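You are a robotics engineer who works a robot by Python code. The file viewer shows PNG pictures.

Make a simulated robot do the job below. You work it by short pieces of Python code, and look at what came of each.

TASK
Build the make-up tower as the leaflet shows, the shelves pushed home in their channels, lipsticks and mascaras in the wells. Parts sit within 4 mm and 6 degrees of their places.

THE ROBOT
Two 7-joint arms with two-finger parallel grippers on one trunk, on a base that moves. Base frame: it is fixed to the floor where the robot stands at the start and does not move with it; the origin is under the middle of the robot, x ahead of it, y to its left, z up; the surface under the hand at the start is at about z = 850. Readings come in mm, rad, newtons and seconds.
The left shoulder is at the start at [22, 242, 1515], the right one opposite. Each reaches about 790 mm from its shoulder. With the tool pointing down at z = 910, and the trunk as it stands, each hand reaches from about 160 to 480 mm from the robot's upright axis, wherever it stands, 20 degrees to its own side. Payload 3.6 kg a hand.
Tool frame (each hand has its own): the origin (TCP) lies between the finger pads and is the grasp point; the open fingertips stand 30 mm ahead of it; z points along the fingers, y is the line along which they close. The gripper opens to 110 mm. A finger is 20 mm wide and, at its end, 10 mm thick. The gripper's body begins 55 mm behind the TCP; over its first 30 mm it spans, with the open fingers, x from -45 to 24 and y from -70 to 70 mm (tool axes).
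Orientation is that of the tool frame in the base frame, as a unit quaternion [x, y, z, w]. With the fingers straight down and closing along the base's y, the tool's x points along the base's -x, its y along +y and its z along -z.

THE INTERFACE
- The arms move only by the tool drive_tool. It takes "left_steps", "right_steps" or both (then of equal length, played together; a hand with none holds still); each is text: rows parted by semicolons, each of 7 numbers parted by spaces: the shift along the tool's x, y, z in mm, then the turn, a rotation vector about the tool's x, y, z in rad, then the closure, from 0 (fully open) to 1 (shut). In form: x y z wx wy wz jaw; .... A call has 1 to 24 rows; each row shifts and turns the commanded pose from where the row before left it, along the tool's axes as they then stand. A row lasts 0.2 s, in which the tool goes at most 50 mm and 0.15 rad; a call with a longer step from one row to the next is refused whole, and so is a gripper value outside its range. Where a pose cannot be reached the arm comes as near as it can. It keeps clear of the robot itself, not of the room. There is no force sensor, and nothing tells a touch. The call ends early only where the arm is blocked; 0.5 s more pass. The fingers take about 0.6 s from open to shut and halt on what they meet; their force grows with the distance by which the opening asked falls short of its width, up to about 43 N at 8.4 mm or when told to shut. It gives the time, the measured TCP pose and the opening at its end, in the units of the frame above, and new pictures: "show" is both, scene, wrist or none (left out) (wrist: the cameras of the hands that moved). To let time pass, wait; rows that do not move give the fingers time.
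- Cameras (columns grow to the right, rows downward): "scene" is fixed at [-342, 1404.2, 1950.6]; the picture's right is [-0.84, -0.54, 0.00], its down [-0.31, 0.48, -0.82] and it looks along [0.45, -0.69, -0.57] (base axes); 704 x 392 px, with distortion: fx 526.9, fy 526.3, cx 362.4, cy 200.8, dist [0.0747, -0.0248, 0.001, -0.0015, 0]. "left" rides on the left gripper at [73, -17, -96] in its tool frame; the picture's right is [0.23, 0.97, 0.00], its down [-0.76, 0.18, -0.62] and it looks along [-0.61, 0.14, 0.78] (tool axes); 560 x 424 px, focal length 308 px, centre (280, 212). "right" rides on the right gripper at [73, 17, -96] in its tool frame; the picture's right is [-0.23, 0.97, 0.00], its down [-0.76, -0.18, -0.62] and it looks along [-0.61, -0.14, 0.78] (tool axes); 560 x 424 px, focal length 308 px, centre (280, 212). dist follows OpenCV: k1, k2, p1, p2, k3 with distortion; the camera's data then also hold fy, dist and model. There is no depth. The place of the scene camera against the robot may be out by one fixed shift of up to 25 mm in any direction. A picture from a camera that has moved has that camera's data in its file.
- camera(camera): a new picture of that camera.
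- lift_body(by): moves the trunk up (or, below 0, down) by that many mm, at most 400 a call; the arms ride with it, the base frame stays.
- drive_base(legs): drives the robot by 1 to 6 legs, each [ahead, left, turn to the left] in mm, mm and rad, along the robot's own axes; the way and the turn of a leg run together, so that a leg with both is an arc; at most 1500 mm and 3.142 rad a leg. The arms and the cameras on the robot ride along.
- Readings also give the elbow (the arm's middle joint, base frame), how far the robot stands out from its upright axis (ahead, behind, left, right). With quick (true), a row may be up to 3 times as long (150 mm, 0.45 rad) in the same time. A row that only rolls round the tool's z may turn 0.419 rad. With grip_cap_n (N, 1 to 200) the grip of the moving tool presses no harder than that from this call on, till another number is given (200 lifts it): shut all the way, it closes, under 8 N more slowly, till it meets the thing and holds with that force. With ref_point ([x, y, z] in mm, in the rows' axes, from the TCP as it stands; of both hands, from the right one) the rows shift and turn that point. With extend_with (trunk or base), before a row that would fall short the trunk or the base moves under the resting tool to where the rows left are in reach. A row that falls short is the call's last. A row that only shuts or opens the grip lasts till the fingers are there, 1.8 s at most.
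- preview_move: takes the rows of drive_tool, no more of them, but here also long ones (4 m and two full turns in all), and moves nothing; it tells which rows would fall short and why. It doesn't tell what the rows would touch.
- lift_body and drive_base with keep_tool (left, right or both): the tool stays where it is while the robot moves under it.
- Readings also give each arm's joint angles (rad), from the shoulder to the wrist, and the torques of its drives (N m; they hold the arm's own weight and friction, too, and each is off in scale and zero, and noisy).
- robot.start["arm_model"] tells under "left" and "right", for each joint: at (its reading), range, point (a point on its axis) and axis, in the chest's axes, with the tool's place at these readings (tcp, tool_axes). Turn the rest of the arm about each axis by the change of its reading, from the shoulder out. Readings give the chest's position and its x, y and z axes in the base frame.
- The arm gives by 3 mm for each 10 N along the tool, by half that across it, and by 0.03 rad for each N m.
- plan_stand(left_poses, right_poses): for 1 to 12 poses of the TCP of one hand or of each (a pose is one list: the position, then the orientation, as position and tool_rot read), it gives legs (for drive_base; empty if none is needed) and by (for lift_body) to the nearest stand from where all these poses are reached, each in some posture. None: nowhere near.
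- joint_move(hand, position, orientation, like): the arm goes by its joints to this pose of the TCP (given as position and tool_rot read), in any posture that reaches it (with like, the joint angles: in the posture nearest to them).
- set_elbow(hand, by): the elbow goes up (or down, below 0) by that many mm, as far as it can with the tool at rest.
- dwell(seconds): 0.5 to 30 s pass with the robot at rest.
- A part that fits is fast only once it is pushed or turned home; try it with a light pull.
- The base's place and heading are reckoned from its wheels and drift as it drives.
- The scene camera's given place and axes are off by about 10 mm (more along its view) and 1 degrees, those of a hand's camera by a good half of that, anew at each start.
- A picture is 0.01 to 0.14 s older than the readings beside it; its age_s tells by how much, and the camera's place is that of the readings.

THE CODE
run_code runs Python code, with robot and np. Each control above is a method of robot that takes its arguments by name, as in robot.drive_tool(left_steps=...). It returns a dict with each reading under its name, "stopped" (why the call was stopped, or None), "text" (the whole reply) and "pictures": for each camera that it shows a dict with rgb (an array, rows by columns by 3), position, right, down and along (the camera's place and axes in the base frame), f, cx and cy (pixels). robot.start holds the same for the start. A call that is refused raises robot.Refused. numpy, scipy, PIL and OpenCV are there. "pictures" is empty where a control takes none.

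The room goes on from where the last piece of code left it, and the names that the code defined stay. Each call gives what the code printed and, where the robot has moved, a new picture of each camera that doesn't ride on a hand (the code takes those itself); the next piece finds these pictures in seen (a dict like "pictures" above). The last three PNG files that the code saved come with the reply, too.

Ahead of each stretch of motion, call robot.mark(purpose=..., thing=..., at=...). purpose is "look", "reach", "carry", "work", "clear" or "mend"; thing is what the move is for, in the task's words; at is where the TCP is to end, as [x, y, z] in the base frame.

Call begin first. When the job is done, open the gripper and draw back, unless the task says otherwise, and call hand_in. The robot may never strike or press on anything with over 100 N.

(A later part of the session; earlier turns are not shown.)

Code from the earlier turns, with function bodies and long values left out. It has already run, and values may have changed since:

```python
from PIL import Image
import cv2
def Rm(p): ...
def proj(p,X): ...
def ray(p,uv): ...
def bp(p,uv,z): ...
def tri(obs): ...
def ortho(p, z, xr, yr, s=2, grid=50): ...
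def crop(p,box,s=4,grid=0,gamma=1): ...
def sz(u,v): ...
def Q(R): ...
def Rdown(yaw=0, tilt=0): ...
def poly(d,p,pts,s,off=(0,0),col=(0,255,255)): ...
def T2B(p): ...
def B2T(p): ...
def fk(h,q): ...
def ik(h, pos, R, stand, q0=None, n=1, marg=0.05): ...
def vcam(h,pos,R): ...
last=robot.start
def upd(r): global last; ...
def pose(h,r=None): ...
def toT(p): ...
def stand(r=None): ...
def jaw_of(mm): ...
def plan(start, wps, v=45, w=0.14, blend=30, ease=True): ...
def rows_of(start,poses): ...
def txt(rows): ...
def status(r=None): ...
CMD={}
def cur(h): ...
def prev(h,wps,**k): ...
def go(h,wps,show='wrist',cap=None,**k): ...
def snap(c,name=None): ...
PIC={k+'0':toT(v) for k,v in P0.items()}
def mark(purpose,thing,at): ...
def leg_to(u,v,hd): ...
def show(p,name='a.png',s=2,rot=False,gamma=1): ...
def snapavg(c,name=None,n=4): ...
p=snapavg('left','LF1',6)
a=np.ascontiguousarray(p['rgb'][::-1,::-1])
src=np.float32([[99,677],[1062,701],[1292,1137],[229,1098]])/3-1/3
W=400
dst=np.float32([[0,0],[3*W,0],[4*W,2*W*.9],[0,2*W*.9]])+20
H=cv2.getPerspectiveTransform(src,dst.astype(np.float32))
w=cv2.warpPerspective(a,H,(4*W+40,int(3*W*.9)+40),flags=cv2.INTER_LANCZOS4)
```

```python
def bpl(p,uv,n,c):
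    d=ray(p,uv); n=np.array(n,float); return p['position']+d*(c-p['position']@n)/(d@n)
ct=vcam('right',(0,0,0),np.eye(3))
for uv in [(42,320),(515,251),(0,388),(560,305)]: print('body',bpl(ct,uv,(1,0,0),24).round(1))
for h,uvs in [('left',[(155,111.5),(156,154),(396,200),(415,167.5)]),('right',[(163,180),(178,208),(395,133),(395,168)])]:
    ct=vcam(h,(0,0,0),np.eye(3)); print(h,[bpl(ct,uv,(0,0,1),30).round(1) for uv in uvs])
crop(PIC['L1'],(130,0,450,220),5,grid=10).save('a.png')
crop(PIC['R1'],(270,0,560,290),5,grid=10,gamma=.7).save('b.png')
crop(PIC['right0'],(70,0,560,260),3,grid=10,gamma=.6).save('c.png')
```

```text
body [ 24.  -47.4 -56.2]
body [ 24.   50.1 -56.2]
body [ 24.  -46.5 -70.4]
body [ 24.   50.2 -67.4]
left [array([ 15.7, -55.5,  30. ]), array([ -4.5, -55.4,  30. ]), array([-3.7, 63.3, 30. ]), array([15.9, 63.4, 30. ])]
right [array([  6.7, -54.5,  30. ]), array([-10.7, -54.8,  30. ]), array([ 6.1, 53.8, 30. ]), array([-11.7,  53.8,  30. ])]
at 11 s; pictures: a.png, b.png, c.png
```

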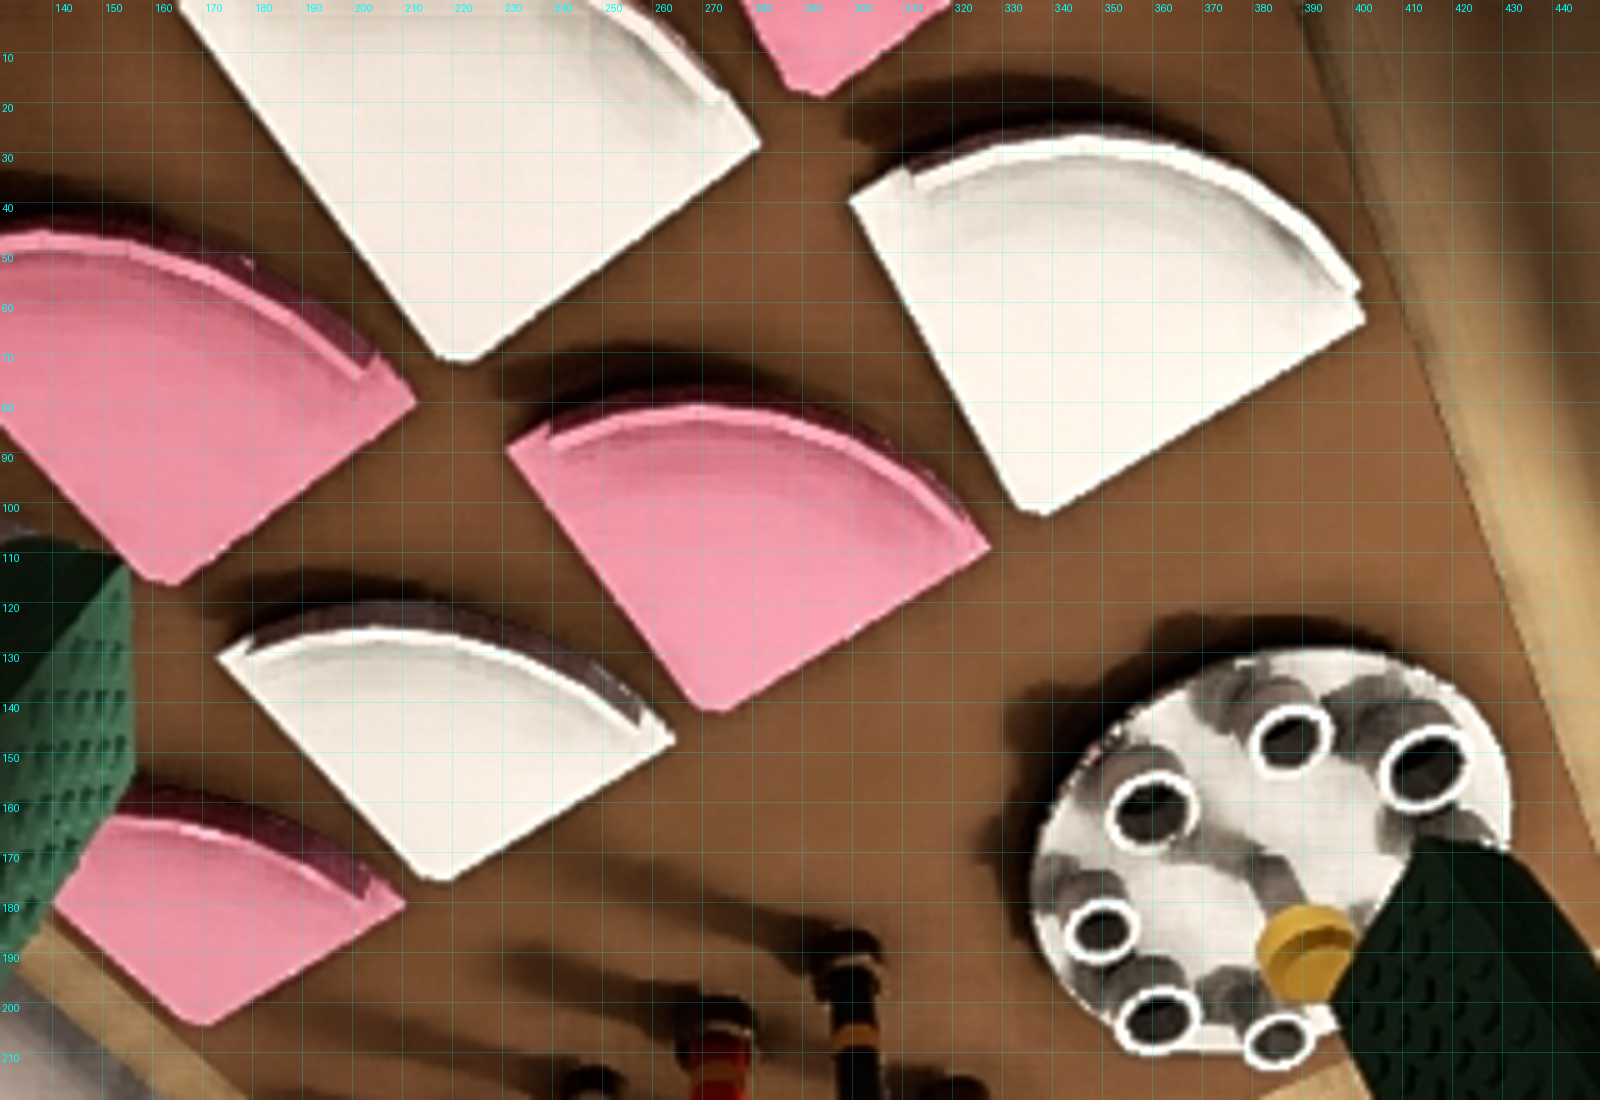

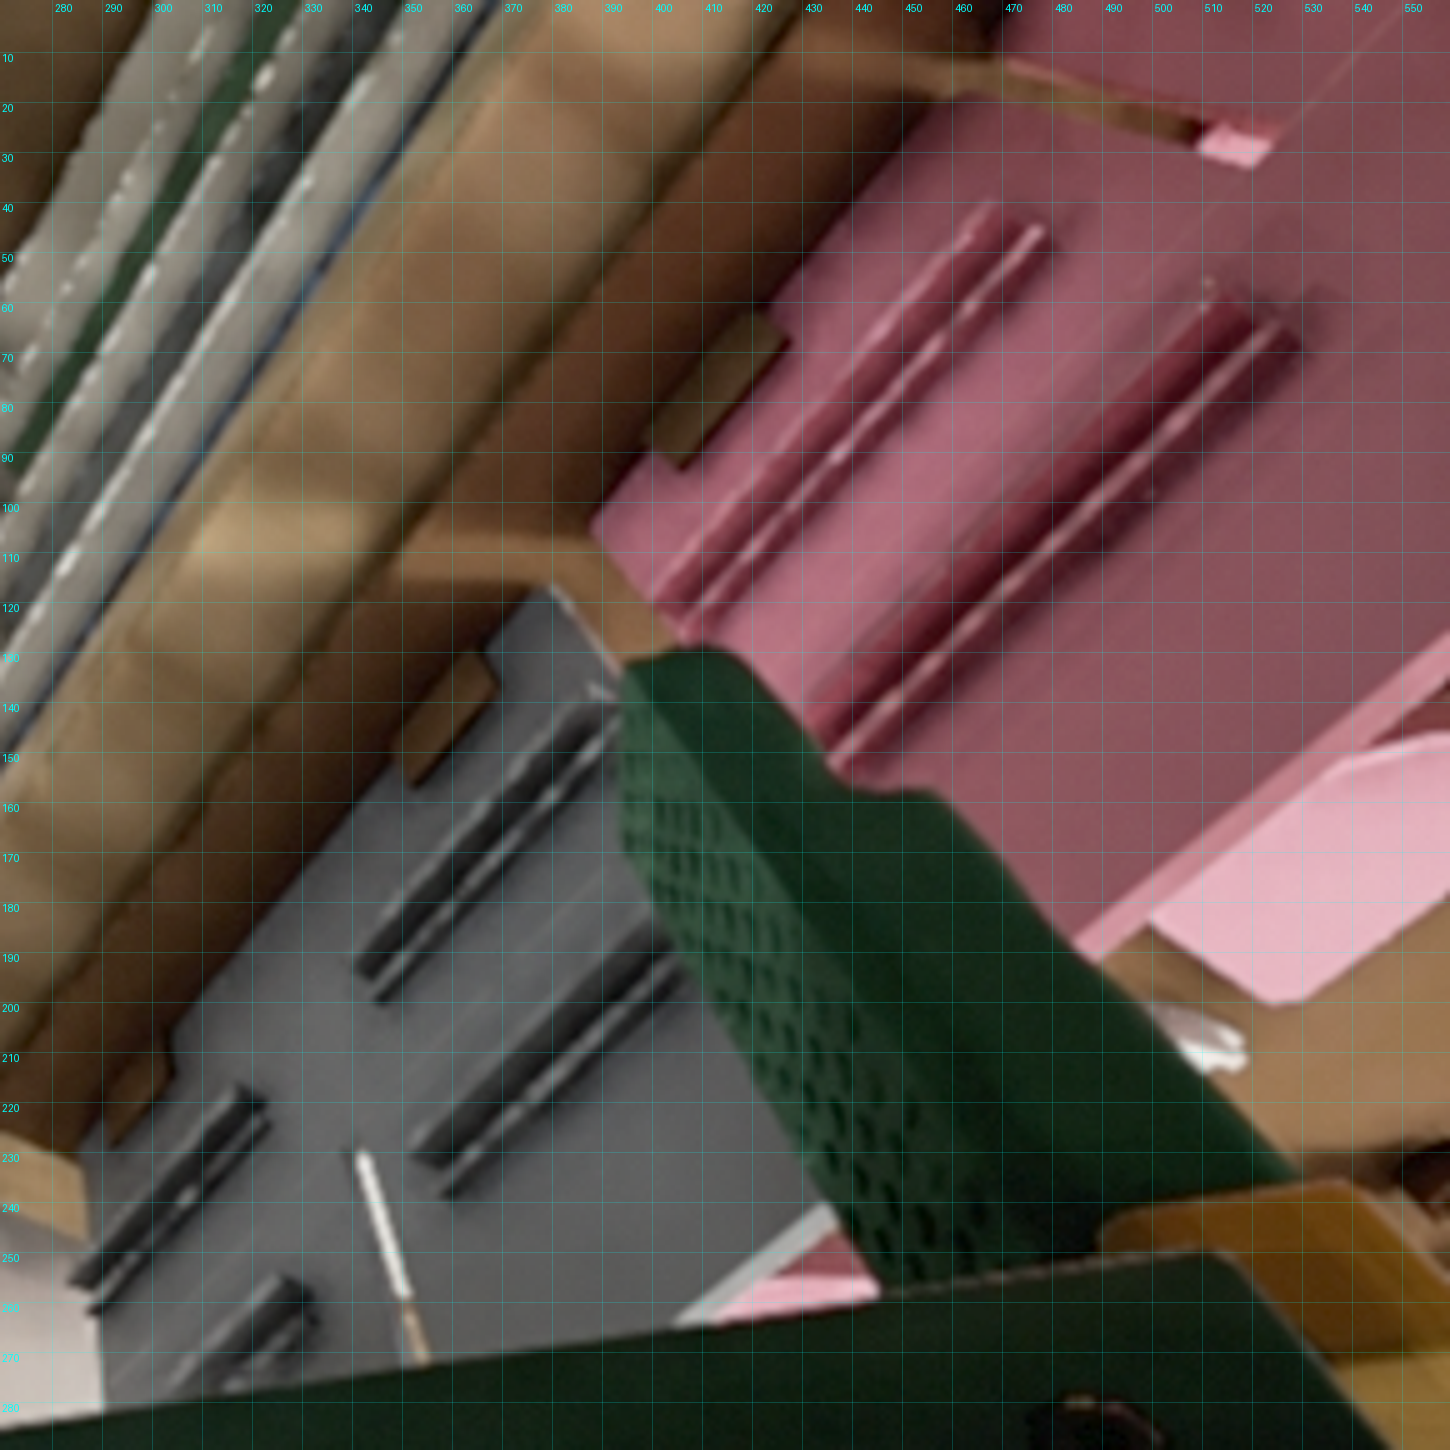

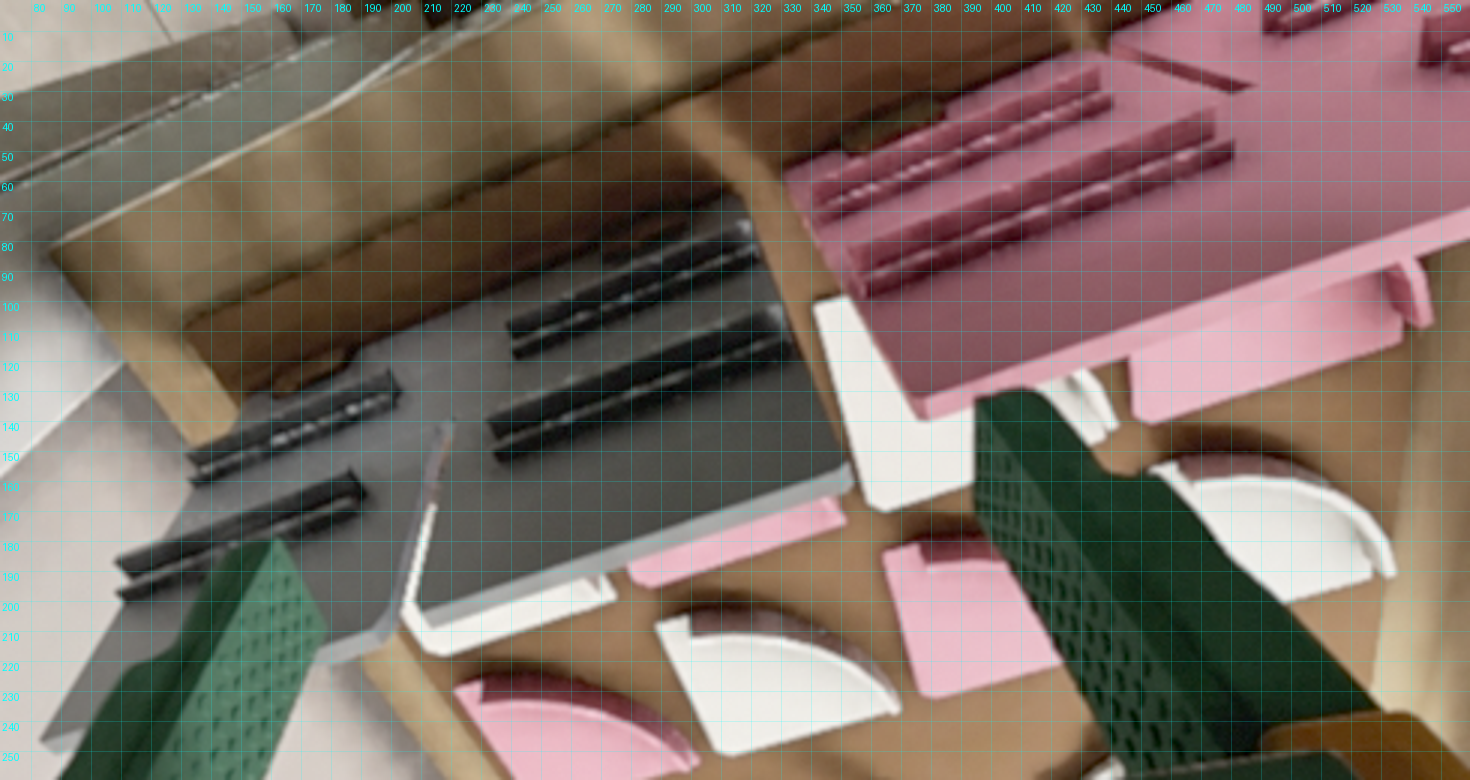

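```python
crop(PIC['LF1'],(300,200,560,330),6,grid=10,gamma=.6).save('a.png')
crop(PIC['LF1'],(440,0,560,240),6,grid=10,gamma=.8).save('b.png')
crop(PIC['L1'],(0,150,470,300),3,grid=10,gamma=.6).save('c.png')
```

```text
at 11 s; pictures: a.png, b.png, c.png
```

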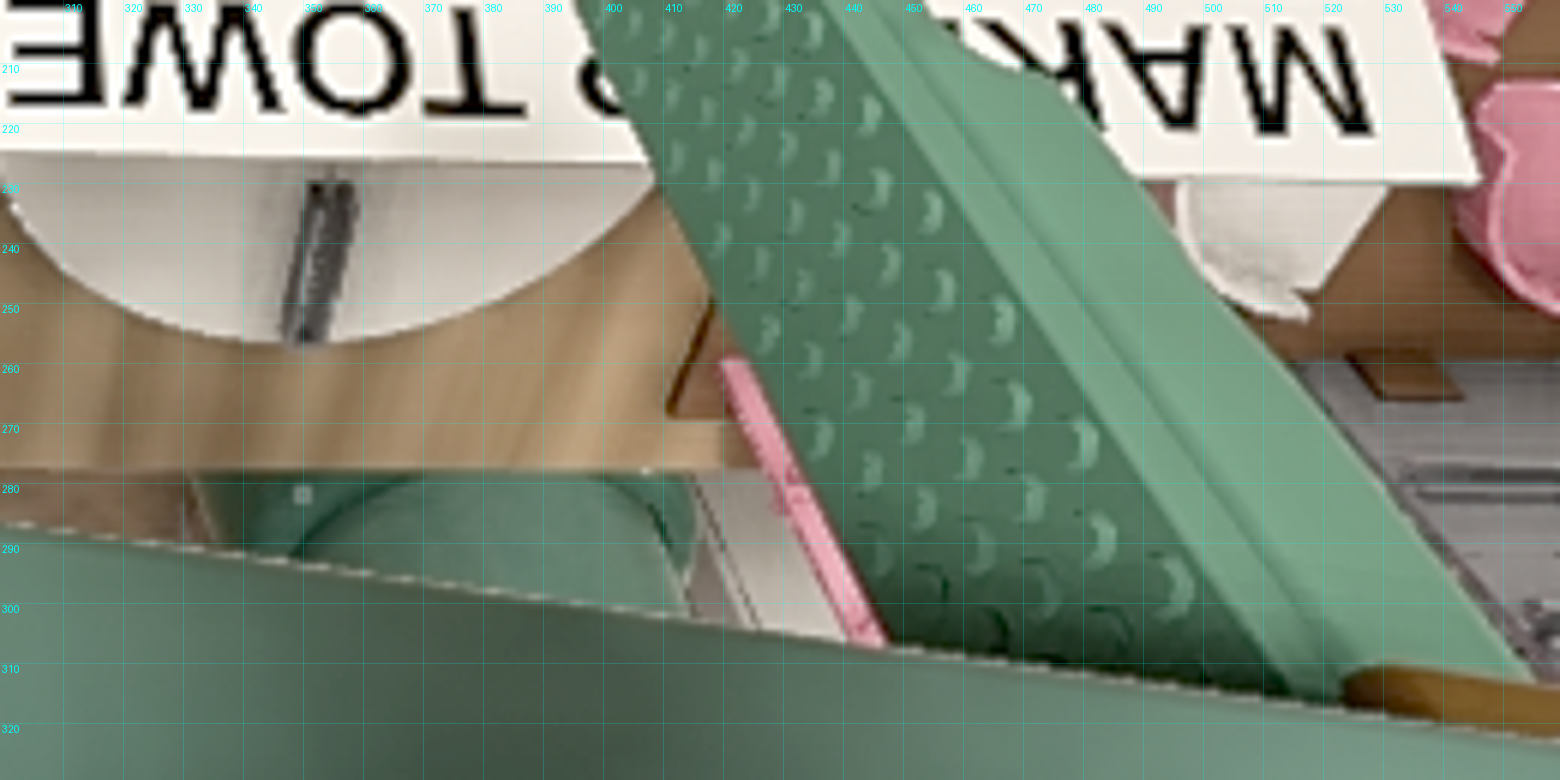

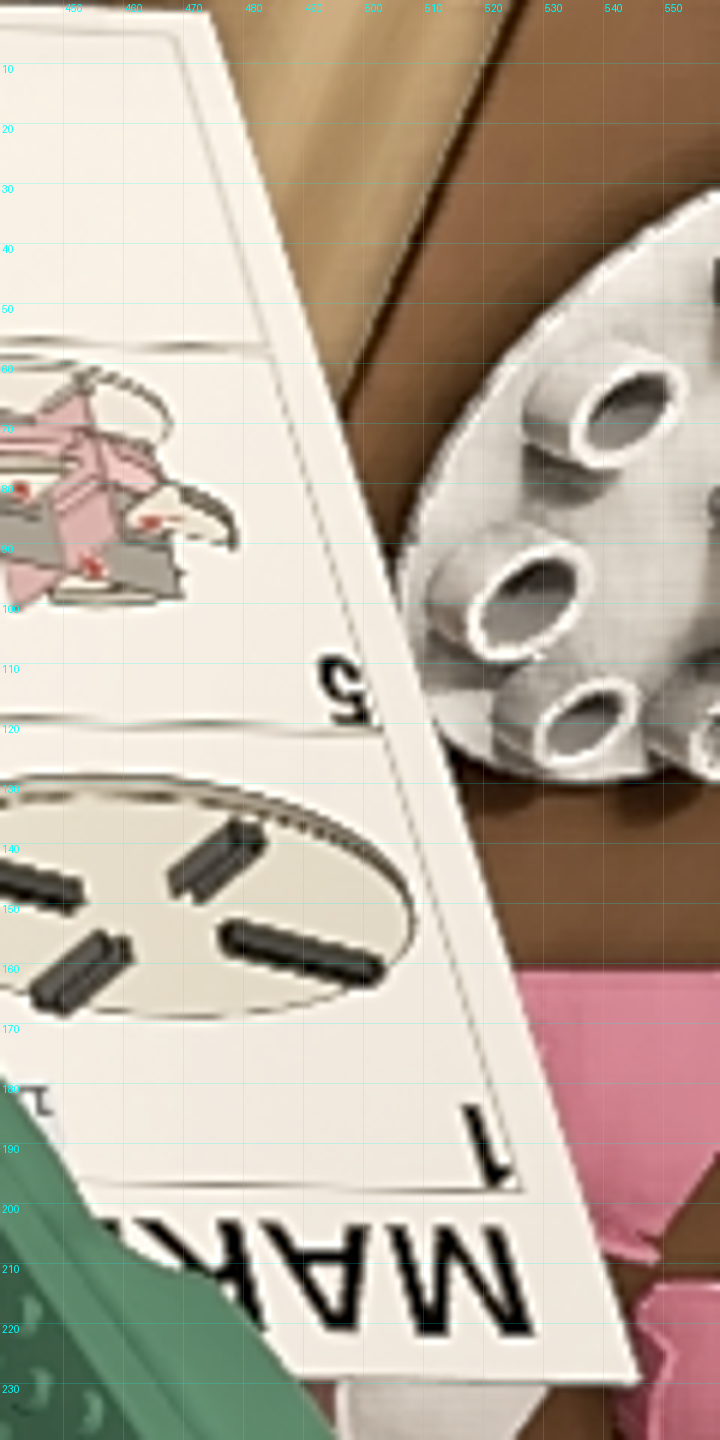

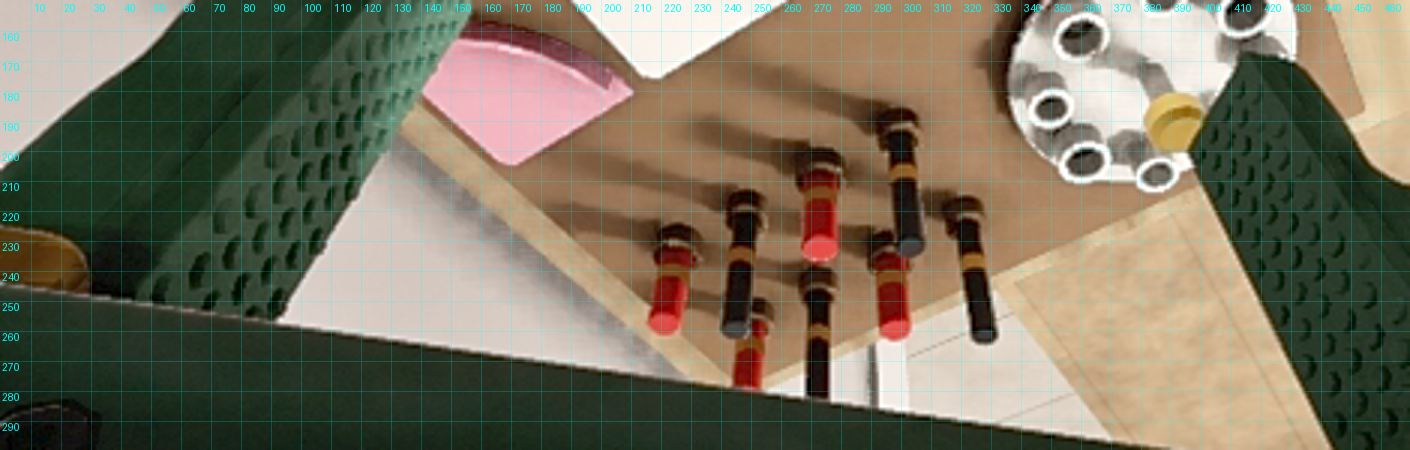

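```python
C0=np.array([418,359.])
def ed(a): return np.array([np.cos(np.radians(a)),np.sin(np.radians(a))])
def follow(h,seq,st,q0,verbose=True):
    q=np.array(q0); res=[]
    for i in range(1,len(seq)):
        a,b=seq[i-1],seq[i]; n=int(max(2,abs(b[2]-a[2])/30+1,np.linalg.norm(np.subtract(a[1],b[1]))/120+1))
        for t in np.linspace(0,1,n+1)[1:]:
            pos=(1-t)*np.array(a[1])+t*np.array(b[1]); R=Rdown((1-t)*a[2]+t*b[2],(1-t)*a[3]+t*b[3])
            e,q,pts=ik(h,pos,R,st,q)[0]
        res.append(e)
        if verbose: print('%-8s'%b[0],round(e,1),q.round(2),'elb',pts[3].round())
    return res
seq=[('now',(735,490,1230),-193,0),('over',(430,400,1150),-110,0),('dark',(295,-120,1025),-90,0),('darkup',(295,-120,1120),-90,0),('darkpl',(418,380,1045),-90,0),
('pink',(295,90,1025),-90,0),('pinkhi',(418,359,1230),-180,0),('pinkpl',(418,359,1045),-180,0),
('shfar',(470,-160,888),-135,0),('NL',np.r_[C0+140*ed(135),960],-135,0),('FL',np.r_[C0+140*ed(45),960],-225,0),('sh',(350,160,888),-135,0),('NR',np.r_[C0+140*ed(225),960],-45,0),('FR',np.r_[C0+140*ed(315),960],45,0),
('tray',(678,104,905),-90,0),('traypl',(418,359,1110),-90,0),('lip',(712,-200,910),-37,40),('lippl',(418,359,1130),-37,40)]
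for st in [(-13,176,-47,1300),(-13,40,-47,1380)]:
    print(st); follow('left',seq,st,last['left_joint angles'])
```

```text
(-13, 176, -47, 1300)
over     0.0 [-1.1   0.93  1.49  2.42  2.69 -2.61  0.21] elb [ 274.  615. 1224.]
dark     0.0 [ 0.85  0.07 -0.87  1.55  1.91 -2.73  1.44] elb [ 345.  144. 1108.]
darkup   0.0 [ 1.2   0.16 -1.05  1.59  2.3  -2.68  1.62] elb [ 397.  127. 1199.]
darkpl   0.2 [-0.71  0.66  0.94  2.46  2.38 -2.81  0.59] elb [ 237.  571. 1114.]
pink     0.0 [ 0.6   0.66 -0.87  2.38  2.27 -2.81  1.82] elb [ 415.  325. 1096.]
pinkhi   38.3 [-1.1   1.1   1.68  2.46  2.81 -2.54 -0.85] elb [ 318.  602. 1250.]
pinkpl   2.7 [-0.66  0.72  0.85  2.46  2.39 -2.81 -0.89] elb [ 257.  565. 1114.]
shfar    5.1 [ 1.15 -0.11 -1.11  0.19  1.41 -1.46 -0.81] elb [ 327.   77. 1185.]
NL       264.4 [-0.07  1.01 -0.27  0.08  2.81 -2.38 -2.16] elb [ 378.  492. 1126.]
FL       0.0 [ 0.55  1.94 -1.45  1.91  1.85 -0.77 -2.95] elb [ 369.  563. 1375.]
sh       0.0 [ 0.66  1.06 -1.39  2.19  1.33 -1.59  0.11] elb [ 443.  420. 1164.]
NR       31.0 [-0.37  1.1  -0.21  2.46  1.56 -1.96  1.53] elb [ 360.  533. 1152.]
FR       0.0 [-0.2   1.14  0.01  1.98  1.71 -1.9   2.58] elb [ 386.  518. 1166.]
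tray     0.0 [ 0.88  0.55 -0.49  0.68  1.27 -1.77 -0.36] elb [ 442.  264. 1145.]
traypl   9.0 [ 0.4   2.36 -0.95  2.46  2.11 -0.94 -0.26] elb [ 307.  534. 1496.]
lip      240.4 [-1.1   2.52  0.41  1.54  0.89 -0.27  1.84] elb [ 470.  266. 1394.]
lippl    56.5 [ 0.74  2.52 -1.57  2.46  2.81 -0.16 -1.03] elb [ 220.  583. 1475.]
(-13, 40, -47, 1380)
over     0.0 [-1.1   0.55  1.41  2.18  2.19 -2.38 -0.63] elb [ 163.  481. 1263.]
dark     0.0 [ 0.37  0.3  -0.72  2.01  1.78 -2.81  1.4 ] elb [ 320.  147. 1105.]
darkup   0.0 [ 0.83  0.5  -1.    2.14  2.22 -2.69  1.73] elb [ 422.  116. 1200.]
darkpl   0.0 [-0.55  0.24  1.22  2.14  1.94 -2.81 -0.3 ] elb [ 151.  367. 1123.]
pink     24.0 [-0.34  0.48 -0.13  2.46  1.73 -2.81  1.01] elb [ 234.  334. 1108.]
pinkhi   6.7 [-1.1   0.66  1.63  2.32  2.77 -2.81 -1.26] elb [ 193.  486. 1278.]
pinkpl   0.0 [-0.56  0.24  1.16  2.19  1.94 -2.81 -1.79] elb [ 151.  367. 1123.]
shfar    0.0 [ 0.48 -0.02 -0.06  1.06  0.6  -1.86 -0.88] elb [ 287.   61. 1117.]
NL       0.0 [-0.91  0.03  1.16  1.97  1.41 -1.86 -1.93] elb [  40.  389. 1180.]
FL       47.0 [-1.1   0.9   0.74  1.6   1.49 -1.43 -2.95] elb [ 262.  475. 1280.]
sh       0.0 [-0.6   0.26  0.2   2.1   0.92 -1.86 -0.99] elb [ 140.  355. 1116.]
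NR       0.0 [-0.66 -0.18  0.78  2.38  1.12 -2.2   0.14] elb [  33.  293. 1122.]
FR       0.0 [ 0.15  0.06  1.1   1.81  0.87 -2.5   1.46] elb [ 250.  177. 1076.]
tray     0.0 [ 0.56  0.54  0.15  0.71  0.88 -1.68 -0.74] elb [ 409.  182. 1170.]
traypl   0.0 [-0.93  0.48  1.23  2.28  2.09 -2.48 -0.15] elb [ 159.  455. 1214.]
lip      26.3 [ 0.92  0.19 -0.27  0.19  0.43 -0.44  0.17] elb [ 393.   34. 1216.]
lippl    222.1 [-0.56  1.07  1.33  0.08  2.81 -2.78 -0.62] elb [ 345.  431. 1271.]
at 11 s; pictures: none, as the robot has not moved
```

```python
p=PIC['R1']
for uv in [(226,99),(240,86),(250,73),(262,72),(99,0),(176,48)]: print(uv,bp(p,uv,0).round())
print('table corner',bp(p,(232,221),850).round(), bp(PIC['right0'],(87,82),850).round())
crop(p,(100,0,400,320),4,grid=20,gamma=.7).save('a.png')
p=PIC['LF1']
for z in (100,200,300): print(z,[bp(p,uv,z).round() for uv in [(331,279),(336,290),(415,285),(412,298)]])
print('board top',[bpl(p,uv,(0,0,1),1108).round() for uv in [(546,230),(112,221)]], 'bottom',bp(p,(474,2),853).round())
```

```text
(226, 99) [ 139. -431.    0.]
(240, 86) [ 164. -361.    0.]
(250, 73) [ 177. -301.    0.]
(262, 72) [ 213. -276.    0.]
(99, 0) [-340. -345.    0.]
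(176, 48) [ -83. -356.    0.]
table corner [ 206. -270.  850.] [ 220. -266.  850.]
100 [array([-696.,  159.,  100.]), array([-805.,  115.,  100.]), array([-753., -378.,  100.]), array([-888., -397.,  100.])]
200 [array([-574.,  186.,  200.]), array([-674.,  146.,  200.]), array([-626., -307.,  200.]), array([-750., -324.,  200.])]
300 [array([-451.,  213.,  300.]), array([-542.,  176.,  300.]), array([-498., -236.,  300.]), array([-611., -252.,  300.])]
board top [array([ 615.,  235., 1108.]), array([ 624.,  646., 1108.])] bottom [777. 242. 853.]
at 11 s; pictures: a.png
```

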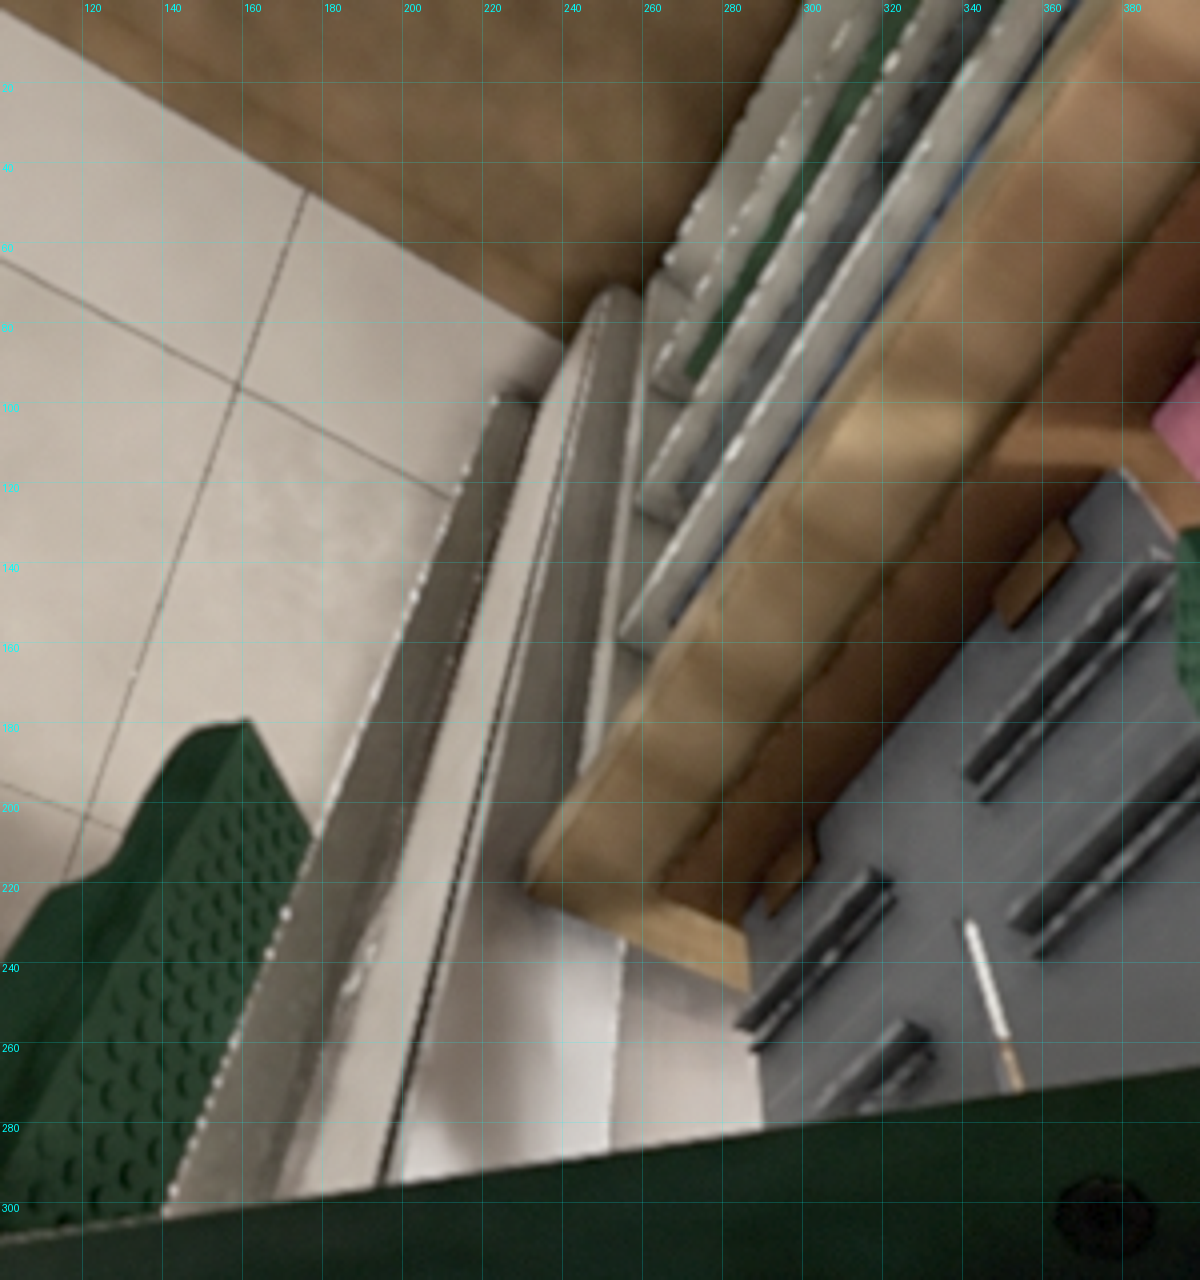

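```python
mark('clear','idle right hand away from the walls',(30,-100,1180))
r=go('right',[((30,-100,1180),None,0)],show=None)
mark('reach','dark wall',(295,-120,1025))
lg=leg_to(-22,40,stand()[2]); print(lg)
r=upd(robot.drive_base(legs=[lg])); CMD.clear(); status()
p=snapavg('left','L2'); show(p,'a.png',2,rot=True)
```

```text
[93.60422766060854, -98.60483477133285, 0.0]
left [ 728.7  354.8 1230. ] z [ 0.002 -0.002 -1.   ] y [-0.22  -0.975  0.002] open 110.0 q [ 0.58  1.09  0.28  0.62  1.3  -2.06 -2.77] elbow [ 443.  311. 1415.]
right [  24.4 -235.8 1180.1] z [-0.001  0.003 -1.   ] y [0.733 0.68  0.001] open 110.0 q [ 0.72  0.77 -1.3   2.41  1.67 -2.18  2.26] elbow [-214. -391. 1334.]
stand [ -23.3   43.4  -47.  1514.9] stopped None t 15.7
at 16 s; pictures: scene, a.png
```

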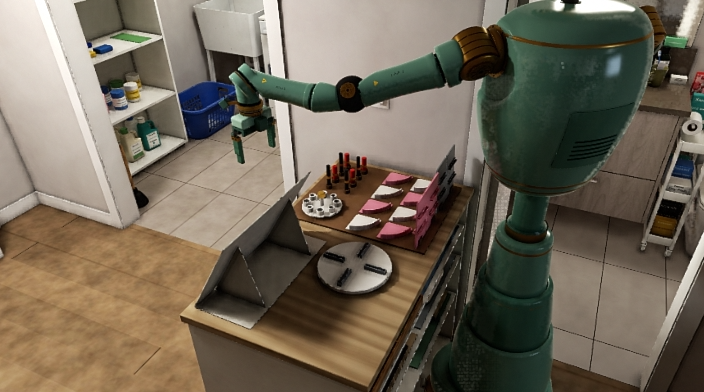

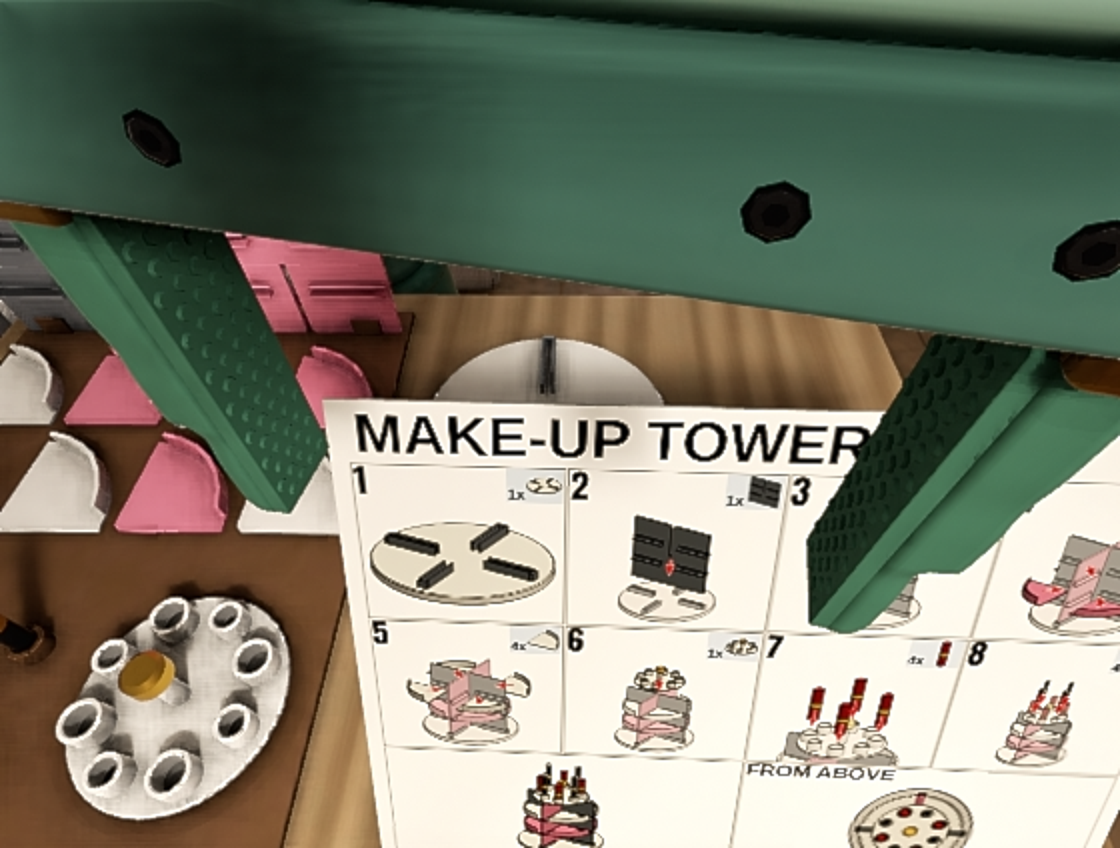

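```python
mark('reach','dark wall',(295,-110,1110))
r=go('left',[((520,350,1165),Rdown(-165),0)],show=None); p=snapavg('left','L3'); show(p,'a.png',2)
r=go('left',[((410,200,1140),Rdown(-115),0)],show=None); p=snapavg('left','L4'); show(p,'b.png',2); status()
```

```text
left [ 408.6  200.8 1140.5] z [-0.     0.004 -1.   ] y [ 0.907 -0.42  -0.002] open 110.0 q [-0.55  0.45  0.52  2.29  1.55 -2.39 -0.34] elbow [ 192.  382. 1267.]
right [  25.6 -234.3 1180.4] z [ 0.  0. -1.] y [0.73  0.683 0.   ] open 110.0 q [ 0.71  0.77 -1.3   2.41  1.67 -2.18  2.26] elbow [-216. -392. 1336.]
stand [ -23.2   43.7  -46.9 1514.9] stopped None t 19.2
at 19 s; pictures: scene, a.png, b.png
```

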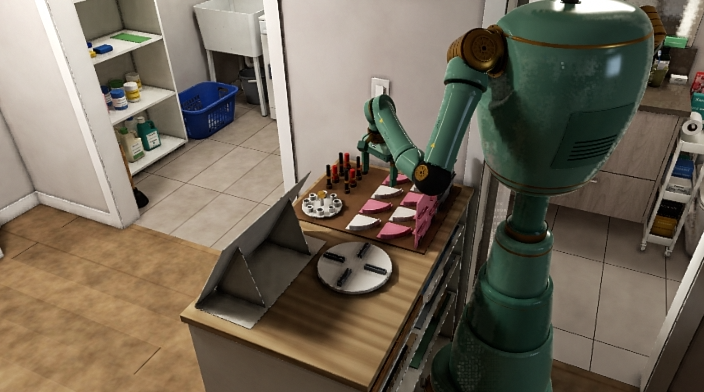

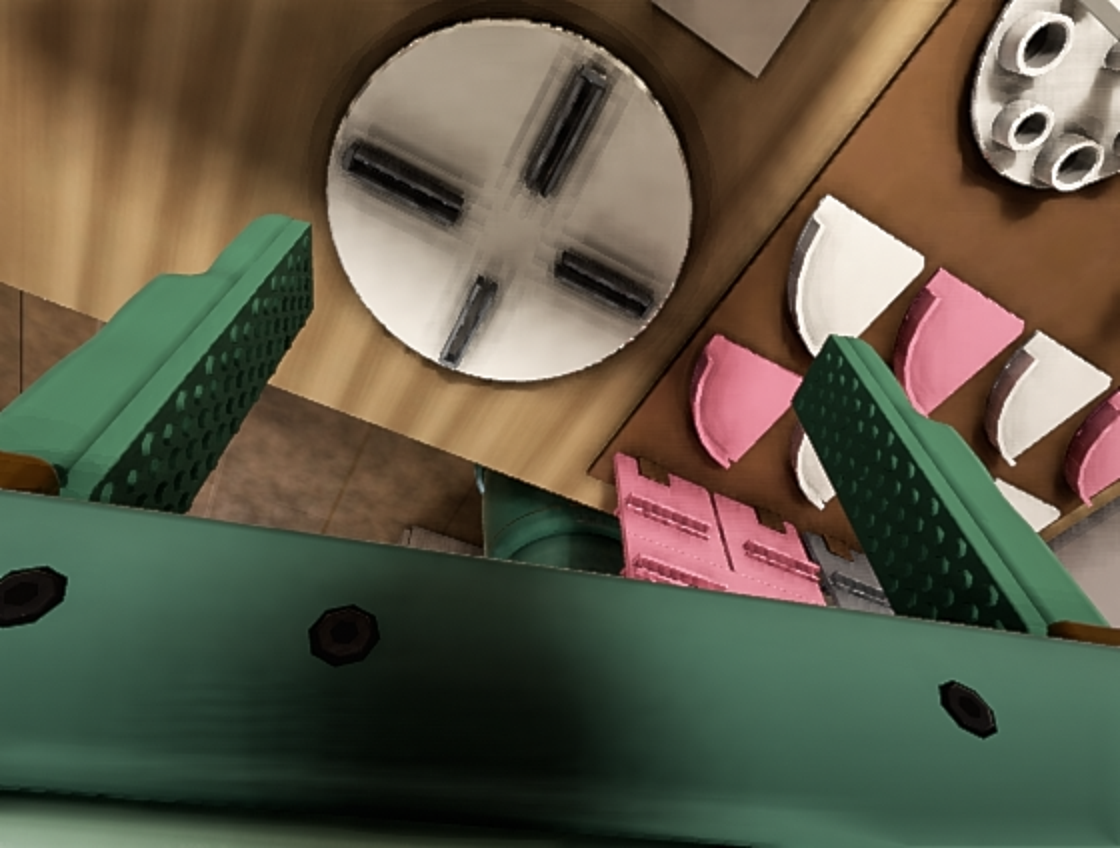

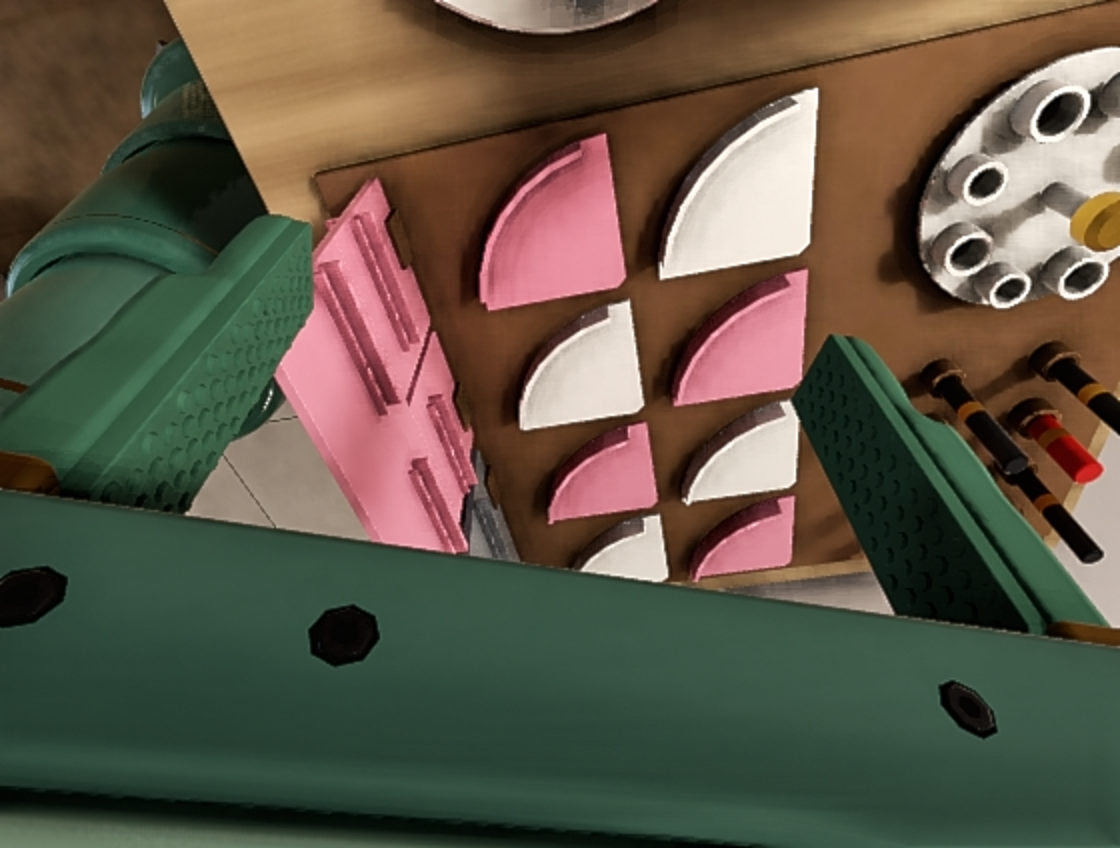

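```python
for k,p in PIC.items():
    if 'tool' in p and k[0] in 'lL':
        t,R=p['tool']; print(k,(R.T@(p['position']-t)).round(2),(Rm(p)@R).round(4).ravel())
r=robot.camera(camera='left'); print(r['text']); print(r.keys())
crop(PIC['L3'],(150,0,360,200),7,grid=10,gamma=.6).save('a.png')
crop(PIC['L4'],(120,30,420,295),5,grid=10,gamma=.9).save('b.png')
crop(PIC['L2'],(280,0,560,330),4,grid=10,gamma=.9).save('c.png')
```

```text
left0 [ 73.4 -15.6 -96.5] [ 0.2271  0.9738 -0.0013 -0.762   0.1769 -0.6229 -0.6065  0.1425  0.7823]
L1 [ 72.18 -17.95 -95.2 ] [ 2.297e-01  9.734e-01  3.000e-04 -7.611e-01  1.798e-01 -6.232e-01
 -6.065e-01  1.430e-01  7.821e-01]
LF1 [ 73.56 -16.84 -96.61] [ 0.2285  0.9736  0.     -0.7604  0.1784 -0.6245 -0.608   0.1426  0.7811]
L2 [ 72.07 -16.73 -95.18] [ 0.228   0.9736 -0.0012 -0.7614  0.1776 -0.6235 -0.6069  0.143   0.7818]
L3 [ 72.95 -17.28 -95.23] [ 0.2271  0.9738 -0.0035 -0.7633  0.1757 -0.6218 -0.6049  0.1439  0.7833]
L4 [ 72.94 -15.   -95.28] [ 0.2256  0.9742 -0.0011 -0.7626  0.1759 -0.6225 -0.6063  0.1414  0.7826]
taken
dict_keys(['stopped', 'text', 'taken', 'pictures'])
at 19 s; pictures: a.png, b.png, c.png
```

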